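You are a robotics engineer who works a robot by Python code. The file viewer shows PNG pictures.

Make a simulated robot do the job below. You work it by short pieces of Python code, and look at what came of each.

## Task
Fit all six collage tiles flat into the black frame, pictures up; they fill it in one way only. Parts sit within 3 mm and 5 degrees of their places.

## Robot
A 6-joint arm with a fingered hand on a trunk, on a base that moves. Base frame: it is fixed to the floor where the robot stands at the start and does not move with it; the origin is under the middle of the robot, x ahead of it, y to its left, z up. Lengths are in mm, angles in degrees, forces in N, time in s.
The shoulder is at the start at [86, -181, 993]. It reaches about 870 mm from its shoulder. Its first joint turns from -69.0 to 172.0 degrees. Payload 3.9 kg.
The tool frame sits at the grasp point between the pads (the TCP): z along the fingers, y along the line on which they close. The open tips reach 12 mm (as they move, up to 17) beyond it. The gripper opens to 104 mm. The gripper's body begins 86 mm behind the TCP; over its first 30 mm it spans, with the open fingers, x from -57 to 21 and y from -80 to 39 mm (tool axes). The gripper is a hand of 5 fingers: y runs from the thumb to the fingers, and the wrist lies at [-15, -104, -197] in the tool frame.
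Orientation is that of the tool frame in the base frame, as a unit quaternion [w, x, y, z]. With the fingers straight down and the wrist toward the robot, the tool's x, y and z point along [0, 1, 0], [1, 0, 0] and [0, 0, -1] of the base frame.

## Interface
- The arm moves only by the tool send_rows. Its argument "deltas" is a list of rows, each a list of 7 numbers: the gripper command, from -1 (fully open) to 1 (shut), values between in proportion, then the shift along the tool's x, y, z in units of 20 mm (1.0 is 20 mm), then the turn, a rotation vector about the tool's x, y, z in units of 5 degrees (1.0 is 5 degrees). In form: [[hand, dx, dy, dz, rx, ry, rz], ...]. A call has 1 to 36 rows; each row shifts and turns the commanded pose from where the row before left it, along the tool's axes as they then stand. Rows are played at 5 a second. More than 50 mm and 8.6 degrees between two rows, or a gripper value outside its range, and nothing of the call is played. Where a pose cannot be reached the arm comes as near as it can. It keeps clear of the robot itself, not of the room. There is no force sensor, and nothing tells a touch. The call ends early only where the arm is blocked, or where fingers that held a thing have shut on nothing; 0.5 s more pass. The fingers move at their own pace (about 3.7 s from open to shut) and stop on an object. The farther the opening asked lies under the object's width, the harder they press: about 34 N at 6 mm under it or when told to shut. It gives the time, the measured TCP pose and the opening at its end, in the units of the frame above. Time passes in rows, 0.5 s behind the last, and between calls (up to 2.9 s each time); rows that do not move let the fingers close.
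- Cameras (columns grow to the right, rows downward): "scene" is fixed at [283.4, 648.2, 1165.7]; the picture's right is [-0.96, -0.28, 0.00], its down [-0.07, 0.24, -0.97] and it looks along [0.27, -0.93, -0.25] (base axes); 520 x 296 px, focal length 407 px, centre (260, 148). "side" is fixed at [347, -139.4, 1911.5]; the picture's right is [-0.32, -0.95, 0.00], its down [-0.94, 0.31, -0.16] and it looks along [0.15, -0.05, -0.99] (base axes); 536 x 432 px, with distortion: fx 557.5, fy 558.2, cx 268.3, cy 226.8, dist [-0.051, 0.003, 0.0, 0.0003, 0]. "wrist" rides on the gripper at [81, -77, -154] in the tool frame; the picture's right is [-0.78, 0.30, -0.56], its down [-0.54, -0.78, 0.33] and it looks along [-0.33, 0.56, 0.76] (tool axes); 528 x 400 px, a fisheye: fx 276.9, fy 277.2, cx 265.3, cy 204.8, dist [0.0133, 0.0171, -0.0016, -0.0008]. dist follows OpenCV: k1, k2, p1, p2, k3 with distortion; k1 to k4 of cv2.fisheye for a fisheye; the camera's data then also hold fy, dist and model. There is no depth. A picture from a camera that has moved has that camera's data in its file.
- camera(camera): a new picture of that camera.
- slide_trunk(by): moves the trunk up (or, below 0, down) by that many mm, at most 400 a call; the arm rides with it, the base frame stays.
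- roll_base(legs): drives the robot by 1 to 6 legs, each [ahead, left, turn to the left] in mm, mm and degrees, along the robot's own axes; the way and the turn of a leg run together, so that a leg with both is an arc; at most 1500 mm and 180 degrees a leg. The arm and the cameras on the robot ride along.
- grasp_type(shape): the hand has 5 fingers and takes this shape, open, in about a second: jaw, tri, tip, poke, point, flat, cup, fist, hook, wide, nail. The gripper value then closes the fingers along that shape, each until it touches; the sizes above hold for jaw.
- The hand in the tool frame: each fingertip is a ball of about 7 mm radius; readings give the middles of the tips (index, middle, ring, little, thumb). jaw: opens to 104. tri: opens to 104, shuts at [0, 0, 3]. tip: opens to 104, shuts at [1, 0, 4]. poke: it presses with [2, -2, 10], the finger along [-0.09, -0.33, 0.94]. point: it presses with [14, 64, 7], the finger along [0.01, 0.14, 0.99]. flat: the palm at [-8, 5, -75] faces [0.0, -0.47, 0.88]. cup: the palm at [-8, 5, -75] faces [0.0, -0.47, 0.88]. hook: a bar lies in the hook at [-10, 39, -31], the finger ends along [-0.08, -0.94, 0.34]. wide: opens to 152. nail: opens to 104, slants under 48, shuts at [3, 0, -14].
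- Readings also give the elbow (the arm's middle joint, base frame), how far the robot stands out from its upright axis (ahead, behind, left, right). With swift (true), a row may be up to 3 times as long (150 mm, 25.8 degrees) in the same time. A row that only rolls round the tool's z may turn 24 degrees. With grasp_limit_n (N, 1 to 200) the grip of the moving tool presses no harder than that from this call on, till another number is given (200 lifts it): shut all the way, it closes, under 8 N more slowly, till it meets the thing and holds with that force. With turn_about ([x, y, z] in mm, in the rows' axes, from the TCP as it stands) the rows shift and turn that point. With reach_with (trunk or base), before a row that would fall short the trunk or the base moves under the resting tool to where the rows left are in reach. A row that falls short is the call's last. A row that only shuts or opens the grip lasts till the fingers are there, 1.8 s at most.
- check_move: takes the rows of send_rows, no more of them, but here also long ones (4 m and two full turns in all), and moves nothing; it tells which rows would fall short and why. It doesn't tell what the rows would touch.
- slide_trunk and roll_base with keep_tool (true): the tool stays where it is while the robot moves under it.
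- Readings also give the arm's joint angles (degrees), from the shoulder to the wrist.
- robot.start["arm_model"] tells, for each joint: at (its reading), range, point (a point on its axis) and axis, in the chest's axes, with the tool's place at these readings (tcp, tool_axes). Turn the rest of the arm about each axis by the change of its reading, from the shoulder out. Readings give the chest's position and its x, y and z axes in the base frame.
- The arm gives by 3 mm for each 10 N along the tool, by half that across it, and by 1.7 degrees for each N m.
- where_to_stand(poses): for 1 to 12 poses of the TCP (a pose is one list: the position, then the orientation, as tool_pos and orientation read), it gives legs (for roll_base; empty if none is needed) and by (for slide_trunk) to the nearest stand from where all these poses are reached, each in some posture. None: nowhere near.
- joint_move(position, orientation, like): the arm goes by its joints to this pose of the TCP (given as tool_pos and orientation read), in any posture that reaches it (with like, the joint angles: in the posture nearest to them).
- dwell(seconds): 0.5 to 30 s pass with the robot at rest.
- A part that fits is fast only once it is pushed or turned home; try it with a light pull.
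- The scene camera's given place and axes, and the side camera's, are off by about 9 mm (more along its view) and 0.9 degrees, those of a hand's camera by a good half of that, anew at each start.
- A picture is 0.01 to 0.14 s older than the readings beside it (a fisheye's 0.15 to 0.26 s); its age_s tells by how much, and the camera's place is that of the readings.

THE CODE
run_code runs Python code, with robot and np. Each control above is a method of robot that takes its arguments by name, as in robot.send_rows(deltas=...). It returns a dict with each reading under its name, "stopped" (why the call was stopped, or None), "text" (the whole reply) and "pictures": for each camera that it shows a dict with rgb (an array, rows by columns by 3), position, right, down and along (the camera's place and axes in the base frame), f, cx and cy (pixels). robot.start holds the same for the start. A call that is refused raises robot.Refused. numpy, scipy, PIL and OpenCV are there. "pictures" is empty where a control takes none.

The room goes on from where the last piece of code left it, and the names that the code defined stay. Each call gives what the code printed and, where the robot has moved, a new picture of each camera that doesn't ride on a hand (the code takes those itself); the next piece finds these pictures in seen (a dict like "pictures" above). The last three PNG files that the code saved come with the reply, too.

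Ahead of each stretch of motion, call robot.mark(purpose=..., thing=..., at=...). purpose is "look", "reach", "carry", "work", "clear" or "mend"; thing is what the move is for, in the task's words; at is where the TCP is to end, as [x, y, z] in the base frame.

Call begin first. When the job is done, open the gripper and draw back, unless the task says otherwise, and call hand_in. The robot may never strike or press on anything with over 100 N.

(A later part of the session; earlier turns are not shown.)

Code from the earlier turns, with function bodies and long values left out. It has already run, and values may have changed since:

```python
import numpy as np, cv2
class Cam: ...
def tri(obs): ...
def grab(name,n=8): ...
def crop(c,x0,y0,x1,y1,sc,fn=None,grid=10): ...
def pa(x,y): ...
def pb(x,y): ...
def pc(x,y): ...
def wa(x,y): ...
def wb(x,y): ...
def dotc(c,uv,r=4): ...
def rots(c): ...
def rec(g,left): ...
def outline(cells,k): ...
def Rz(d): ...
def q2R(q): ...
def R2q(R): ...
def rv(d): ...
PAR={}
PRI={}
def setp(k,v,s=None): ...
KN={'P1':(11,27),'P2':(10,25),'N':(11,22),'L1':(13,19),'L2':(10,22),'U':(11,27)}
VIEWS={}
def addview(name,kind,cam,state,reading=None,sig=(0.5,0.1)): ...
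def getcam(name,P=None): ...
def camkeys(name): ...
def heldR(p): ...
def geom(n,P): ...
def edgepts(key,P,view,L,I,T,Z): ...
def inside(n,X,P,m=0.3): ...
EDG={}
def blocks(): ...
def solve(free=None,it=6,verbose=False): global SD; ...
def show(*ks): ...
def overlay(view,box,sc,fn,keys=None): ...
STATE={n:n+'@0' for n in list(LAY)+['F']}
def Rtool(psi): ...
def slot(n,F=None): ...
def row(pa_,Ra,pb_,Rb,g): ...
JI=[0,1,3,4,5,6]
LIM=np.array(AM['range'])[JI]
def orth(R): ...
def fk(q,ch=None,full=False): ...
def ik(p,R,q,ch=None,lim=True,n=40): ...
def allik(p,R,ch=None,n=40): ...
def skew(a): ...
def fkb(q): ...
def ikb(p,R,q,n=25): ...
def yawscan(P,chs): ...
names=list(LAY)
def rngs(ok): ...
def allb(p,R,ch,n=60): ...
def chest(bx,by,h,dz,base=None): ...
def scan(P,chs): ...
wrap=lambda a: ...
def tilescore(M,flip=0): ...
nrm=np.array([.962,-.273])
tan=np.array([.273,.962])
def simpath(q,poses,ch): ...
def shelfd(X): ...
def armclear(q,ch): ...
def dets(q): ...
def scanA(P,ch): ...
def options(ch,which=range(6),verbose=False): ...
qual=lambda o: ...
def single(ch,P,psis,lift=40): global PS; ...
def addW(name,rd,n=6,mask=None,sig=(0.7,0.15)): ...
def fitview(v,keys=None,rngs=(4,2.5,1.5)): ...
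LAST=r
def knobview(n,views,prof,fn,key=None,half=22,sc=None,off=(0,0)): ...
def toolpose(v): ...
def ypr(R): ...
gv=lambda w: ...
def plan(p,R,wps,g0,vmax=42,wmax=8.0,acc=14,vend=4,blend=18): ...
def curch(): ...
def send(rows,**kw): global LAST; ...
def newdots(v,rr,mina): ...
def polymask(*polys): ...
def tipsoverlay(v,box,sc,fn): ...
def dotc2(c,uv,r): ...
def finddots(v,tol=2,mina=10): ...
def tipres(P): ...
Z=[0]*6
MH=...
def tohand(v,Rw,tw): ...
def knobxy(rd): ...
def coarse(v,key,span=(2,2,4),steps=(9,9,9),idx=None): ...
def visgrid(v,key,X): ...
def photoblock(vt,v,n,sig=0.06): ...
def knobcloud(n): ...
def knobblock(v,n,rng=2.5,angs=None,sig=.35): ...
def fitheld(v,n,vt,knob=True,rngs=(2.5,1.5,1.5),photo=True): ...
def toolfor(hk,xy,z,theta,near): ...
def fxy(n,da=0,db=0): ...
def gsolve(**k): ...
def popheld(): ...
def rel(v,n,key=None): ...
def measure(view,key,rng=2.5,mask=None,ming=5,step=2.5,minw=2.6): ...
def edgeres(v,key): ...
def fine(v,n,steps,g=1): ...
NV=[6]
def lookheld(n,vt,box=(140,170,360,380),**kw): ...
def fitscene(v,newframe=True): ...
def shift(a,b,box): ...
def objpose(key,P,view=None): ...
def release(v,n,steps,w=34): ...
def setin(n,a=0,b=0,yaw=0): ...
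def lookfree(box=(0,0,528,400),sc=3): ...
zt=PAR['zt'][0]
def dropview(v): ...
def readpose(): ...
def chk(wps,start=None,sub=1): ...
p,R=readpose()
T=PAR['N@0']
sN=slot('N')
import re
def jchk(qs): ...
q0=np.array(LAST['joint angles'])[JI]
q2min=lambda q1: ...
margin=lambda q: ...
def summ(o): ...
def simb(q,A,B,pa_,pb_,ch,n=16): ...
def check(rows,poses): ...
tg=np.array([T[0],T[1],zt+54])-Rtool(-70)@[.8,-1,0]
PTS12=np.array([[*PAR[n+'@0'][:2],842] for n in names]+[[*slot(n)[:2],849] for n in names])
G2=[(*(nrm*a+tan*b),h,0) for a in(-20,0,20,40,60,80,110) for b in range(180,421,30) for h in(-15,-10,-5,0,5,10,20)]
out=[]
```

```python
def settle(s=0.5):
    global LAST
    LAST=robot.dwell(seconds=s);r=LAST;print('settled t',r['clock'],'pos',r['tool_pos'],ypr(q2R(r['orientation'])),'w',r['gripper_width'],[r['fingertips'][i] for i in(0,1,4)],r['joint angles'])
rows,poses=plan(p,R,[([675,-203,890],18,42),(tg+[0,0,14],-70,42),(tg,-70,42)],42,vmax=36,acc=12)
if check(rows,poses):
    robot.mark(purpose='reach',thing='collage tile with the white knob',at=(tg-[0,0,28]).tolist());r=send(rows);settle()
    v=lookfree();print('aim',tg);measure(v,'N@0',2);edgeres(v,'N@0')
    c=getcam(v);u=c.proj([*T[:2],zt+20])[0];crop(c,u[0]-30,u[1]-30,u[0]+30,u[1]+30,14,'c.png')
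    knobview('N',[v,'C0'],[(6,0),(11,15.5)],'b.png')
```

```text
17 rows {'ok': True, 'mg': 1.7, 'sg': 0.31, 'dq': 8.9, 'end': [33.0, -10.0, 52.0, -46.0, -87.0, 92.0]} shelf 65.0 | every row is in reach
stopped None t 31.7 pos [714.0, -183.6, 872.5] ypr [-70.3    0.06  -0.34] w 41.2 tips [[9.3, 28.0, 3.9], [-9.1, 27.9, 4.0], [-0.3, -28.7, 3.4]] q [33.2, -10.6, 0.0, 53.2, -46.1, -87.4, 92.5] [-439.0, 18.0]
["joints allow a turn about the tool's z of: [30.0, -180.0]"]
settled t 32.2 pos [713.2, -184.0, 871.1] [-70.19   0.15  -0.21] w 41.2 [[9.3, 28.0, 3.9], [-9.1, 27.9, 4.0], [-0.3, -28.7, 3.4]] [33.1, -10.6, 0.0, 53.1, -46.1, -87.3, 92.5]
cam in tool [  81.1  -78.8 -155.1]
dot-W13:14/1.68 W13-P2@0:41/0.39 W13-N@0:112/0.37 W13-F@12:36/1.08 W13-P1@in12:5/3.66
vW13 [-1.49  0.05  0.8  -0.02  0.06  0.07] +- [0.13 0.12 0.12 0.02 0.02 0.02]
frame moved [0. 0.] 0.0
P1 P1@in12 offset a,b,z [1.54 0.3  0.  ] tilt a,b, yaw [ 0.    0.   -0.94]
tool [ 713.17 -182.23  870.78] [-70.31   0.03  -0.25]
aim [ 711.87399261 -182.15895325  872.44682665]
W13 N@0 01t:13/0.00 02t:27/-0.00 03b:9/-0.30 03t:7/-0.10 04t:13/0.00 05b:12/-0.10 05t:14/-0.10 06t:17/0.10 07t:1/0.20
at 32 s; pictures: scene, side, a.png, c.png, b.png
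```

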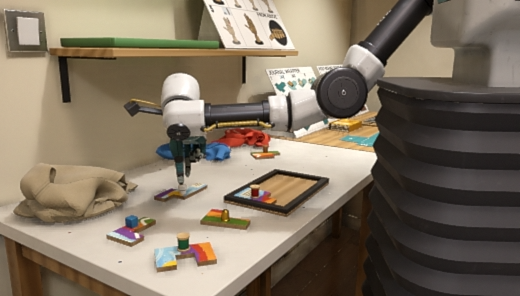

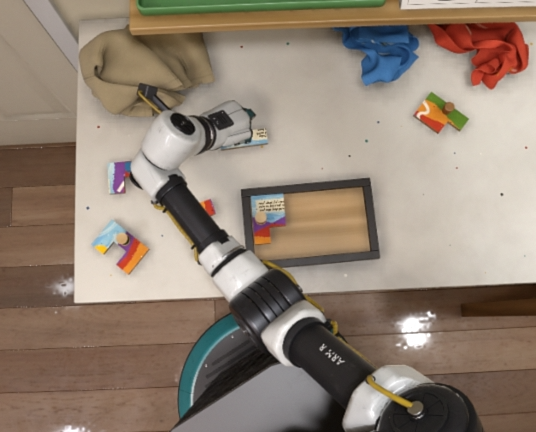

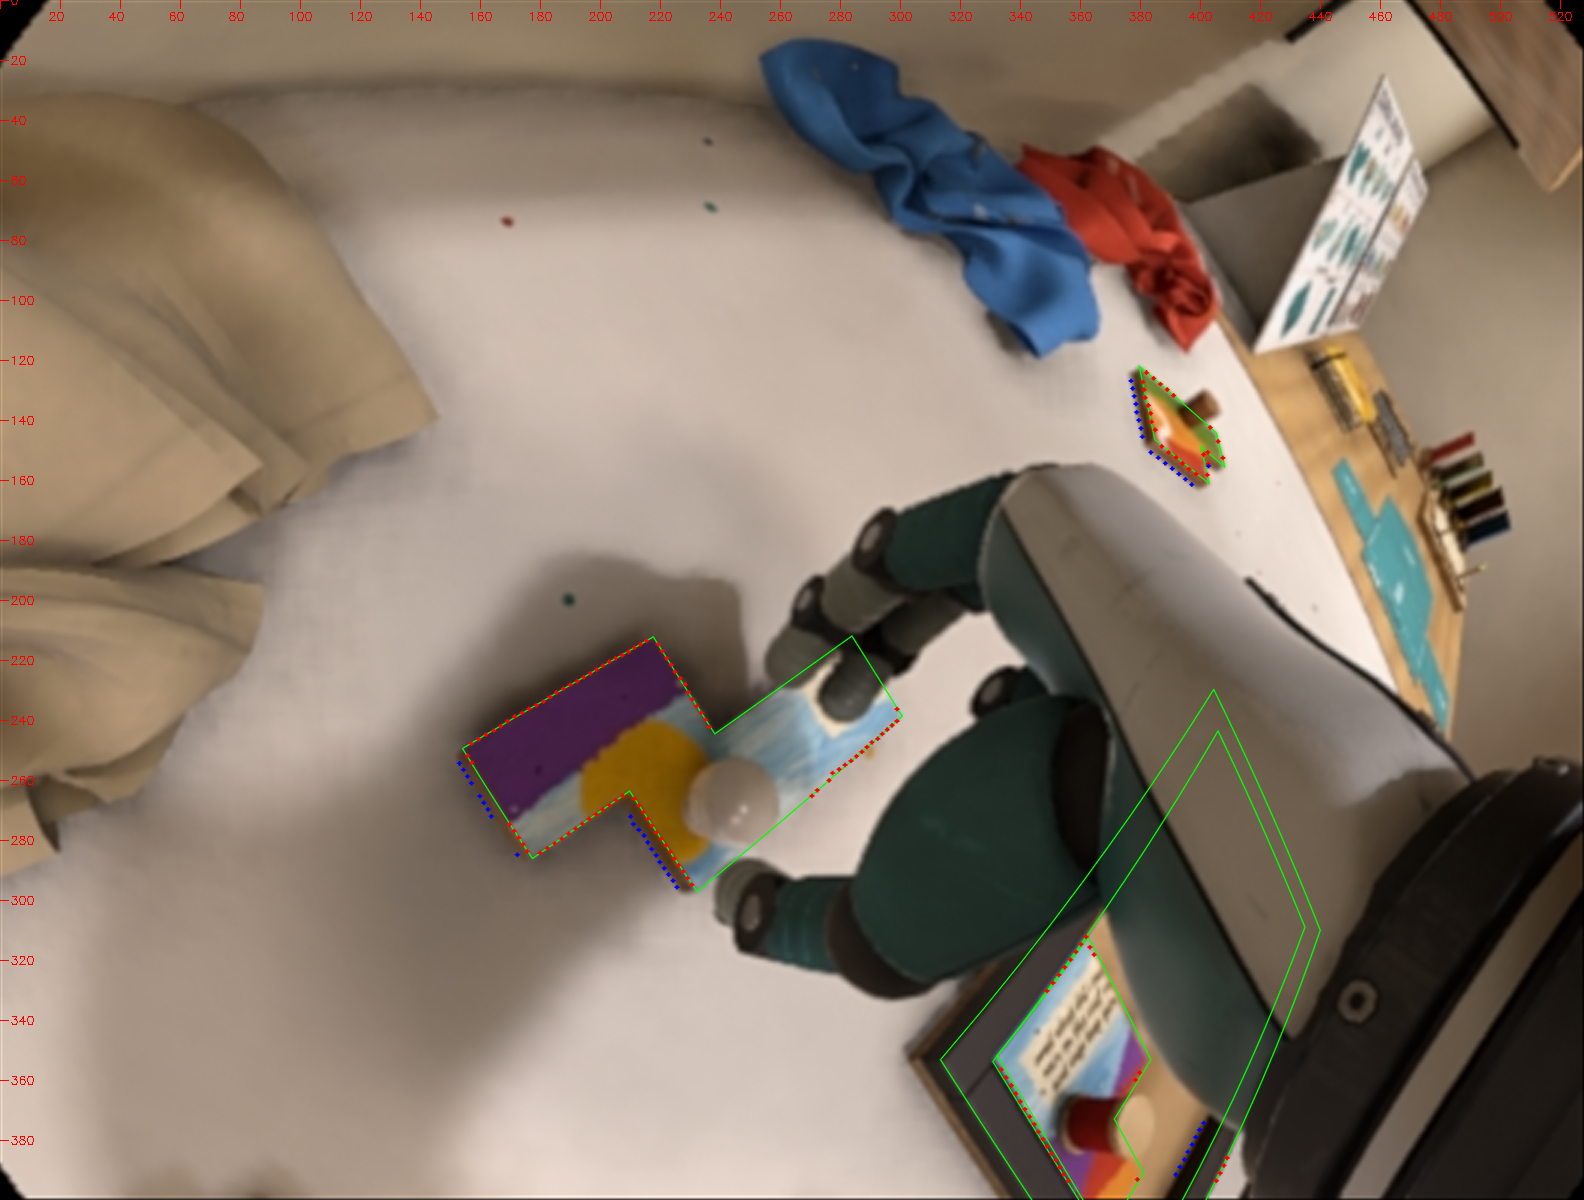

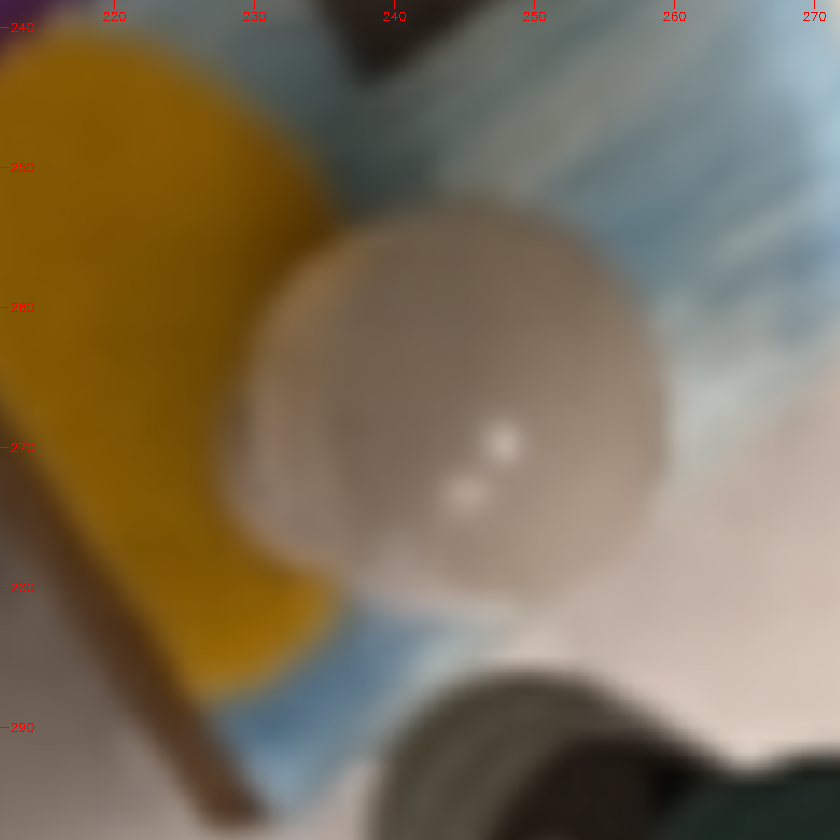

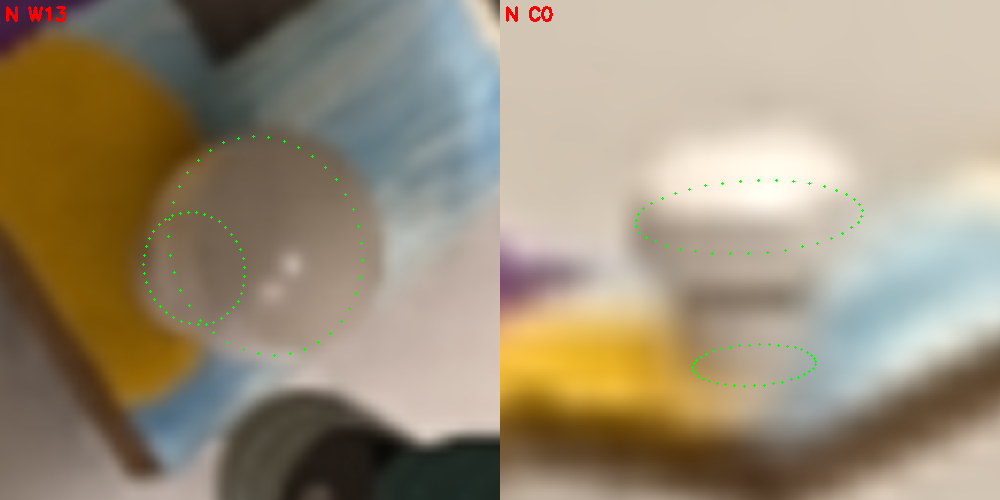

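```python
def grasp(v,n,psi,h,off=(.7,-1.3),force=15,w=36):
    p,R=toolpose(v);T=PAR[STATE[n]];tg=np.array([T[0],T[1],PAR['zt'][0]+h])-Rtool(psi)@[*off,0]
    rows,poses=plan(p,R,[(tg,psi,w)],42,vmax=14,acc=6)
    if not check(rows,poses):return
    r=send(rows+[[1]+Z,[1]+Z],grasp_limit_n=force);print('aim',tg.round(1))
def lookgrasp(n,vt,box=(140,170,360,380),xy=None,**kw):
    NV[0]+=1;v='W%d'%NV[0];popheld();old=STATE[n];key='%s@h%d'%(n,NV[0]);setp(key,[0,0,22,0,0,0]);STATE[n]=key
    addW(v,LAST,mask=MH,sig=(1.2,.25));PAR[key]=tohand(v,*objpose(old,PAR));fitscene(v,False)
    h=tohand(v,*objpose(old,PAR));print('before closing',h.round(2),'tips',knobxy(LAST));h[:2]=knobxy(LAST)[0] if xy is None else xy;setp(key,h,[3,3,2,4,4,5])
    print(coarse(v,key,(2,2,6),(9,9,13)));fitheld(v,n,vt,**kw);overlay(v,box,6,'b.png');p,R=toolpose(v);print('tool',p.round(2),ypr(R));return v
TPL={'N':v};KN['N']=(11.5,22)
robot.mark(purpose='reach',thing='collage tile with the white knob',at=[712,-182,841.5])
grasp(v,'N',-70,23,w=38);v=lookgrasp('N',TPL['N'])
```

```text
4 rows {'ok': True, 'mg': 8.3, 'sg': 0.28, 'dq': 2.0, 'end': [33.0, -10.0, 47.0, -46.0, -83.0, 96.0]} shelf 73.0 | every row is in reach
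stopped None t 36.1 pos [711.0, -182.6, 843.1] ypr [-69.72   0.02  -0.11] w 11.8 tips [[9.1, 13.0, 3.7], [-9.2, 9.8, 3.3], [0.0, -13.1, 2.0]] q [32.9, -10.2, 0.0, 48.1, -46.0, -83.3, 95.5] [-439.0, 18.0]
["joints allow a turn about the tool's z of: [30.0, -170.0]"]
aim [ 712.1 -182.4  841.4]
cam in tool [  79.5  -77.9 -155.1]
dot-W14:16/0.53 W14-P2@0:42/0.40 W14-F@12:14/0.75
vW14 [-2.8  -1.79  0.8   0.03  0.01  0.11] +- [0.19 0.21 0.27 0.04 0.03 0.02]
frame moved [0. 0.] 0.0
P1 P1@in12 offset a,b,z [1.54 0.3  0.  ] tilt a,b, yaw [ 0.    0.   -0.94]
before closing [  0.46  -1.16  24.01  -0.16   0.04 149.38] tips (array([1.78351988, 0.9145582 ]), np.float64(14.127589490070172))
[-2.   1.5  0.   0.   0.   3. ]
W14-N@h14:95/0.37 photo-W14-N@h14:7734/0.19
N@h14 [ -0.64   2.87  21.84  -2.49   0.23 152.93] +- [0.08 0.13 0.23 0.24 0.17 0.03]
tool [ 712.18 -182.21  842.45] [-69.79   0.02  -0.17]
at 36 s; pictures: scene, side, b.png
```

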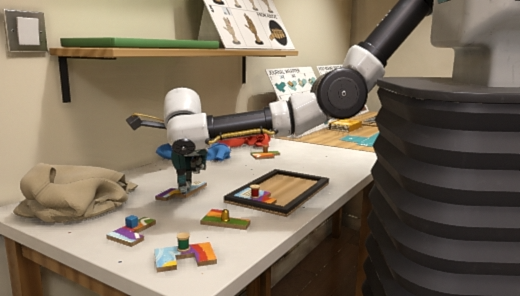

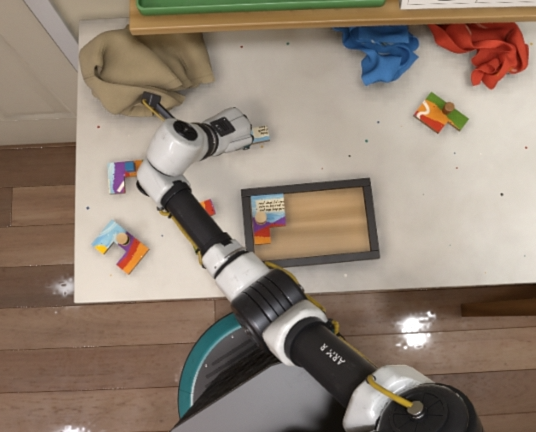

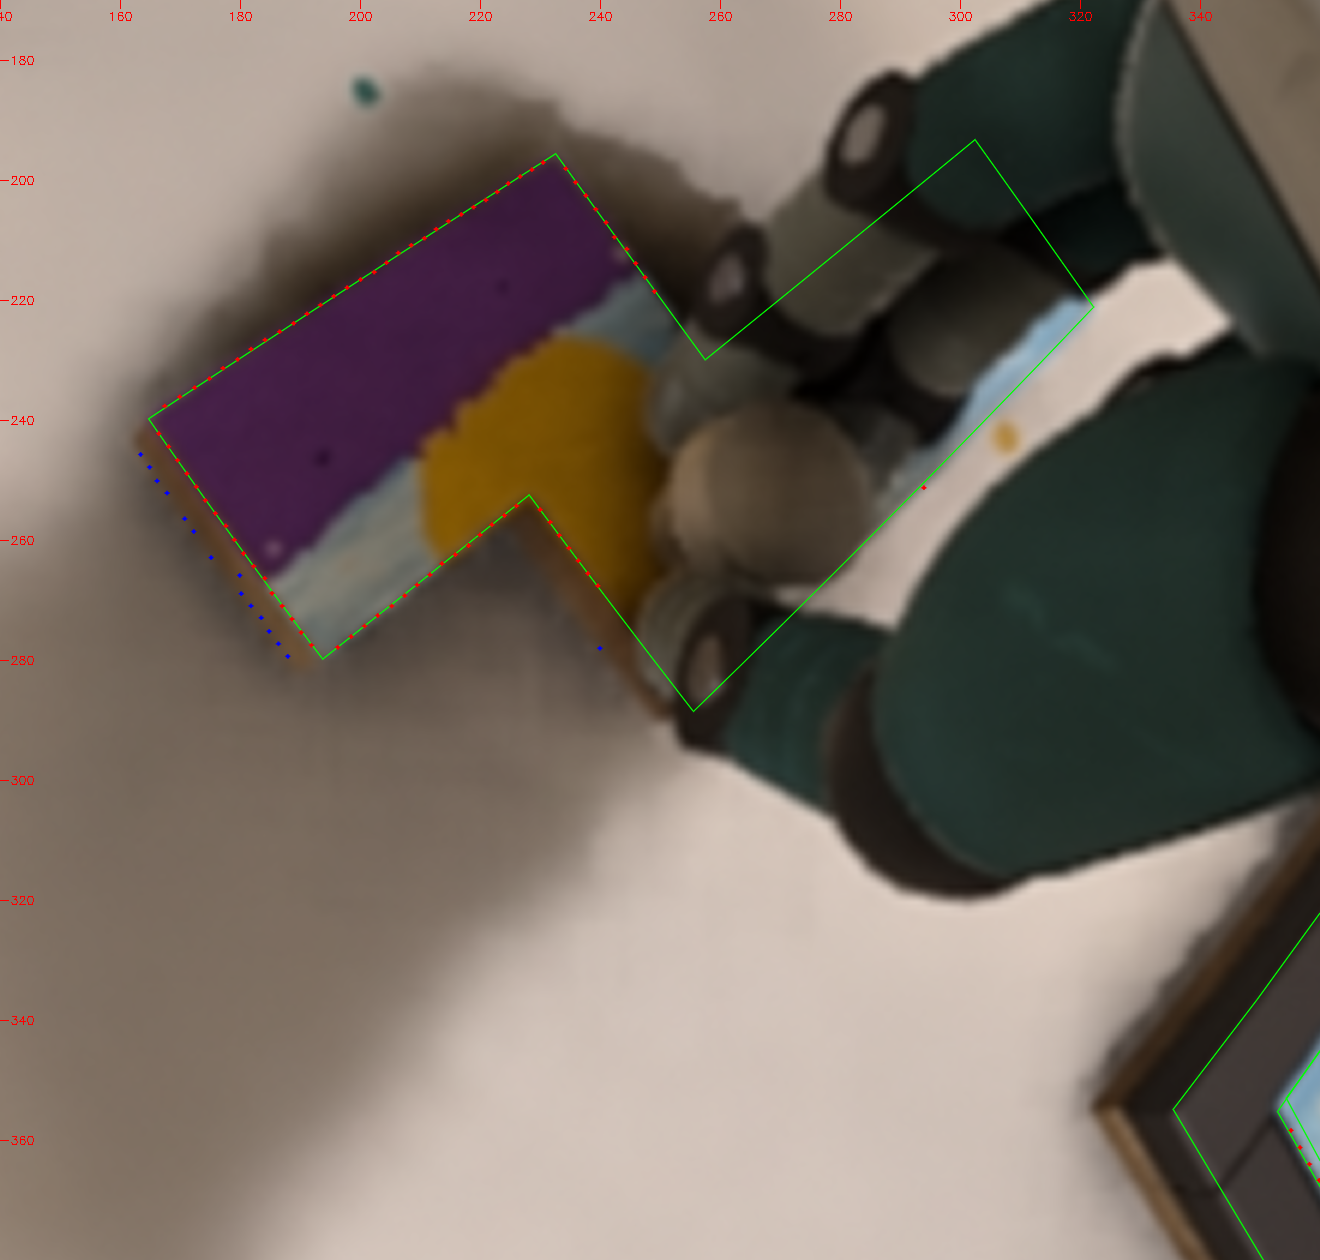

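```python
def carry(v,n,a,b,near,vias=(),lift=52,zh=15,start=None,**kw):
    p,R=start or toolpose(v);zt=PAR['zt'][0];pt,psi,tl=toolfor(STATE[n],fxy(n,a,b),zt+7+zh,slot(n)[2],near);ps0=ypr(R)[0];top=zt+PAR[STATE[n]][2]+lift
    wps=([([p[0],p[1],top],ps0,0)] if top>p[2]+10 else [])+[([*x,top],s,0) for x,s in vias]+[([pt[0],pt[1],top],psi,0,tl),(pt,psi,0,tl)]
    rows,poses=plan(p,R,wps,0,**{'vmax':38,'acc':10,**kw});print('to',pt.round(1),round(psi,1),tl.round(1));return rows,poses
rows,poses=carry(v,'N',4.5,-2,104,vias=[((640,-260),12)])
if check(rows,poses):
    robot.mark(purpose='carry',thing='collage tile with the white knob',at=(poses[-1][0]-[0,0,15]).tolist());r=send(rows);settle()
    v=lookheld('N',TPL['N']);overlay(v,(0,0,528,400),3,'a.png')
```

```text
to [ 537.9 -330.2  862.3] 103.8 [-0.4  2.5 -0. ]
27 rows {'ok': True, 'mg': 2.9, 'sg': 0.28, 'dq': 8.9, 'end': [3.0, 39.0, 95.0, 77.0, -95.0, -82.0]} shelf 59.0 | every row is in reach
stopped None t 42.6 pos [536.3, -329.7, 863.6] ypr [103.79  -0.33   2.73] w 10.9 tips [[8.7, 12.9, 4.1], [-9.3, 10.2, 3.7], [-1.1, -12.5, 2.0]] q [2.8, 39.3, 0.0, 96.2, 77.0, -95.8, -80.6] [-439.0, 18.0]
["joints allow a turn about the tool's z of: [160.0, -20.0]"]
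settled t 43.1 pos [536.5, -329.7, 863.7] [103.78  -0.43   2.6 ] w 11.4 [[8.7, 12.9, 4.1], [-8.5, 10.4, 3.2], [-1.1, -12.5, 2.0]] [2.8, 39.3, 0.0, 96.2, 77.0, -95.8, -80.6]
cam in tool [  82.2  -77.7 -155. ]
W15-N@h15:105/0.38 photo-W15-N@h15:7761/0.24
N@h15 [ -0.25   2.28  21.12  -1.26  -0.   155.13] +- [0.08 0.13 0.23 0.24 0.17 0.04]
dot-W15:4/0.42 W15-L1@0:12/0.39 W15-L2@0:47/0.31 W15-U@0:53/0.36 W15-P1@in15:48/0.31 W15-F@15:331/0.36
vW15 [-0.72  0.27  1.94 -0.12  0.1  -0.12] +- [0.24 0.36 0.1  0.06 0.05 0.04]
frame moved [-0.17 -0.23] -0.01
P1 P1@in15 offset a,b,z [2.89 0.64 0.  ] tilt a,b, yaw [ 0.    0.   -0.69]
N N@h15 offset a,b,z [ 5.68 -3.81 16.1 ] tilt a,b, yaw [-1.26 -0.4   2.13]
tool [ 535.94 -329.99  862.7 ] [103.75  -0.43   2.54]
at 43 s; pictures: scene, side, b.png, a.png
```

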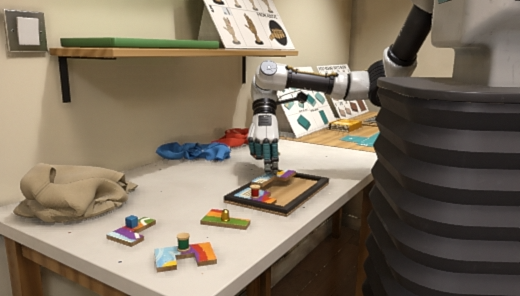

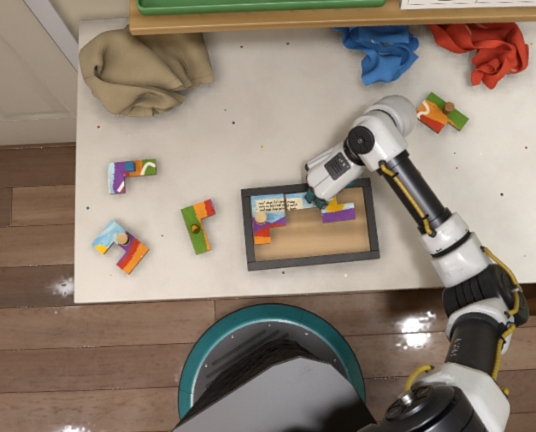

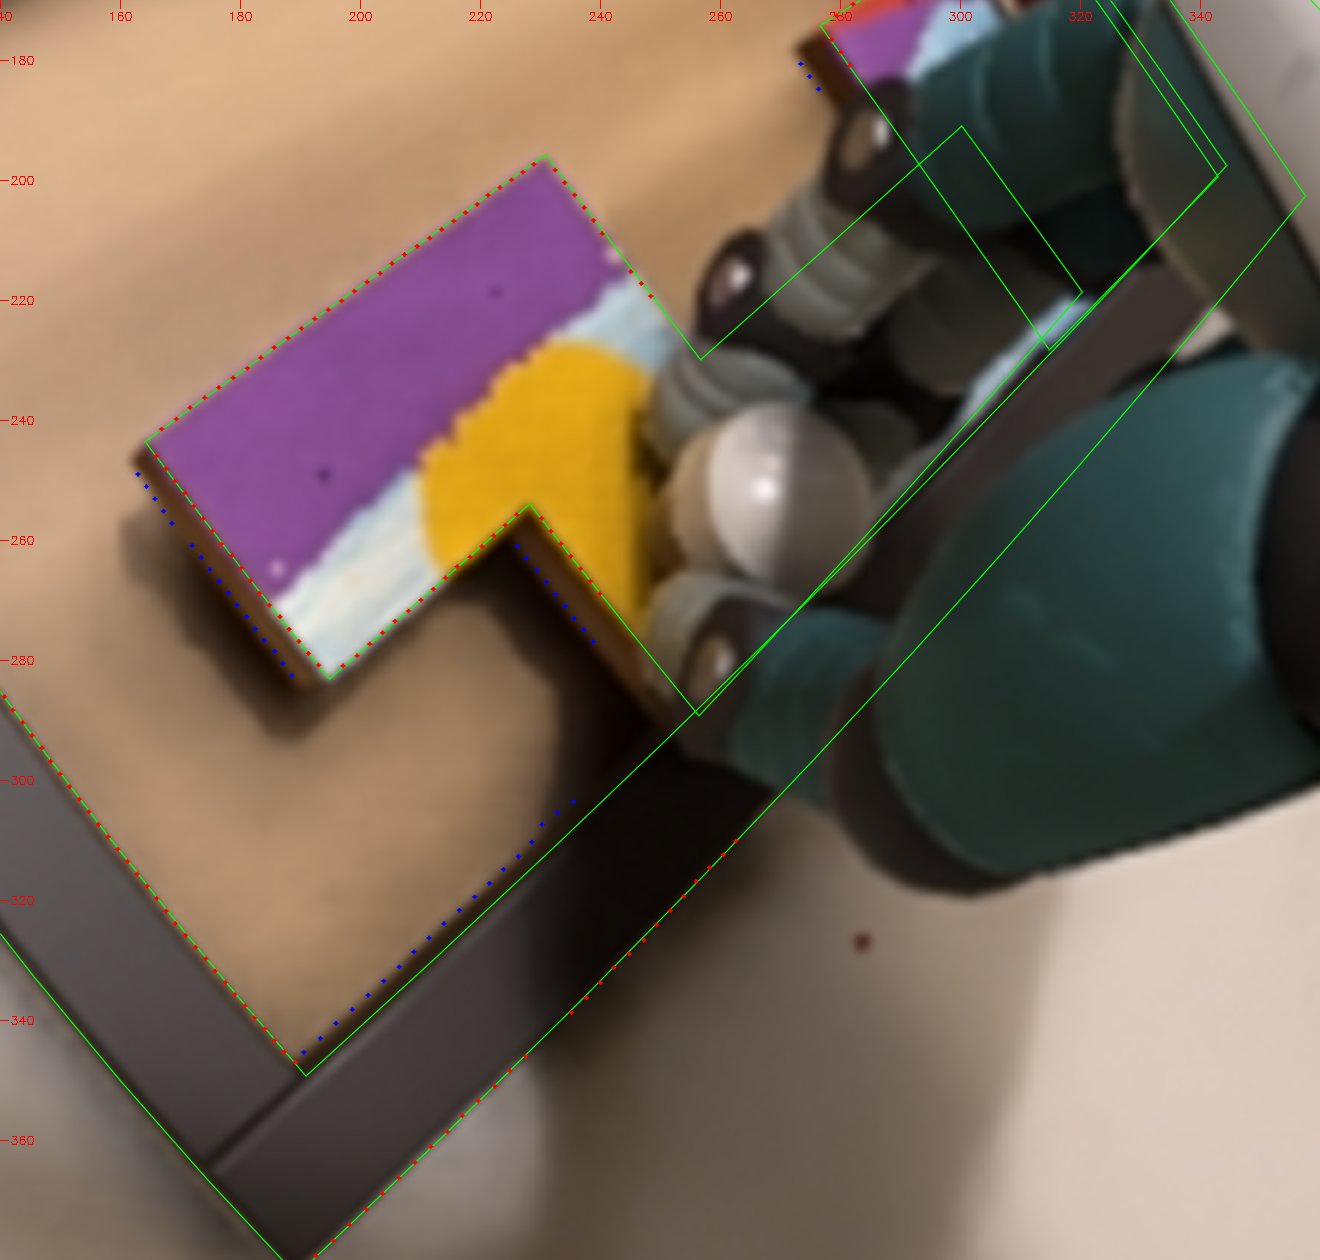

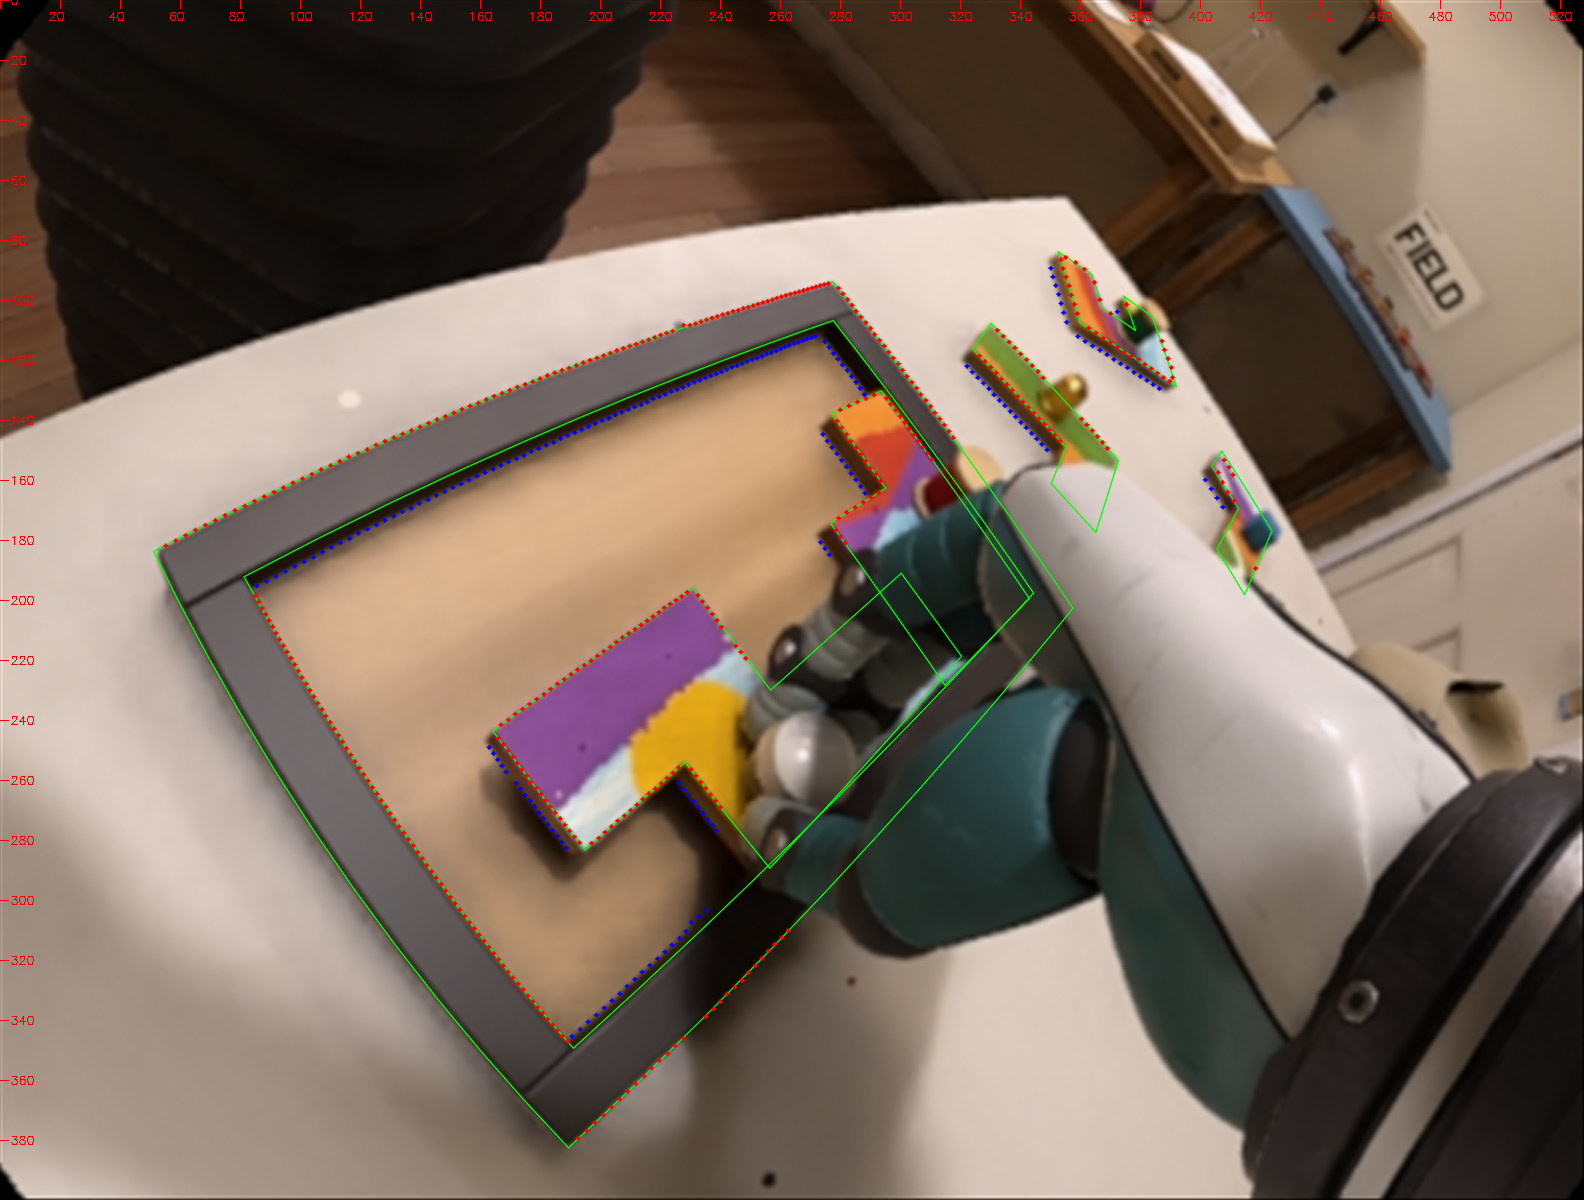

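```python
hh=popheld()
def addfixed(kind,mask=None):
    NV[0]+=1;v_='%s%d'%(kind,NV[0]);addview(v_,kind,grab({'S':'side','C':'scene'}[kind],6),{n:k for n,k in STATE.items() if '@h' not in k});VIEWS[v_]['mask']=mask;return v_
def tie(views,n,key):
    for v_ in views:
        EDG.pop((v_,VIEWS[v_]['state'].get(n)),None);VIEWS[v_]['state'][n]=key
    PRI.pop(key,None);STATE[n]=key
m=np.zeros((432,536),bool);m[90:225,284:420]=True;m[140:,385:]=True;vs=addfixed('S',m)
m=np.zeros((296,520),bool);m[:188,246:300]=True;m[:,350:]=True;m[:160]=True;vc=addfixed('C',m)
VV=['W12','W13','W14','W15',vs,vc]
setp('P1@inX',np.r_[PAR['P1@in12'],-.5,0,0]);tie(VV,'P1','P1@inX');tie(VV,'F','F@15')
for rg in(2,1.5):
    for v_ in VV:
        finddots(v_)
        for k in VIEWS[v_]['state'].values():
            if '@h' not in k: measure(v_,k,rg)
    gsolve()
show('cW','zt','gap','th','Fin','Fw','Fh','biasW','F@15','P1@inX');rel('W15','P1')
for v_ in VV:
    edgeres(v_,'F@15')
    if (v_,'P1@inX') in EDG: edgeres(v_,'P1@inX')
overlay('W15',(250,85,350,200),12,'a.png');crop(getcam('W15'),250,85,350,200,12,'b.png');crop(getcam('W13'),295,300,415,400,12,'c.png')
```

```text
cW [ 0.12 -0.83  0.57  0.13  0.19  0.53] +- [0.41 0.41 0.72 0.08 0.07 0.1 ]
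zt [819.33] +- [0.76]
gap [0.34] +- [0.02]
th [8.84] +- [0.05]
Fin [112.15  64.23] +- [0.09 0.05]
Fw [15.96] +- [0.04]
Fh [ 6.88 16.31] +- [0.07 0.07]
biasW [0.02] +- [0.02]
F@15 [ 500.09 -281.59 -103.18] +- [0.34 0.35 0.1 ]
P1@inX [ 537.62 -193.62 -103.87   -0.92   -0.19    0.15] +- [0.4  0.37 0.13 0.2  0.28 0.28]
P1 P1@inX offset a,b,z [ 1.75  0.5  -0.92] tilt a,b, yaw [-0.19  0.15 -0.7 ]
W12 F@15 02t:42/0.03 03t:63/-0.08 10b:28/-0.09 12t:35/-0.08 13b:11/-0.89
W12 P1@inX 00b:13/0.11 00t:14/-0.01 01t:13/-0.02 02b:6/0.15 02t:13/-0.10 03t:10/-0.06 05t:29/-0.00
W13 F@15 00t:4/-0.15 10t:15/0.10 12b:9/-0.07 13t:16/-0.34
W13 P1@inX 00t:1/-0.13 02t:2/-0.01 03t:5/0.20
W14 F@15 10t:7/0.11 13t:15/-0.08
W15 F@15 00t:94/0.02 02t:27/0.01 03t:26/-0.08 10b:19/0.12 11t:72/0.02 12b:83/0.11 13b:10/-0.17
W15 P1@inX 00t:5/-0.11 01b:10/-0.07 01t:10/-0.01 02t:6/-0.05 03b:3/0.02 03t:3/0.18 05t:10/-0.03
S16 F@15 01t:12/0.05 02t:16/0.05 03t:30/-0.10 10b:1/0.33 11b:10/-0.06 12t:44/-0.06 13b:6/-0.16
S16 P1@inX 01t:4/-0.05 03t:3/-0.14
C17 F@15 01t:11/-0.07 02t:8/0.04 11b:6/-0.11 12t:15/0.05 13t:17/0.04
C17 P1@inX 00t:1/-0.03 01t:3/-0.09 02t:1/1.39 03t:3/-0.19 04t:1/-0.23
at 43 s; pictures: a.png, b.png, c.png
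```

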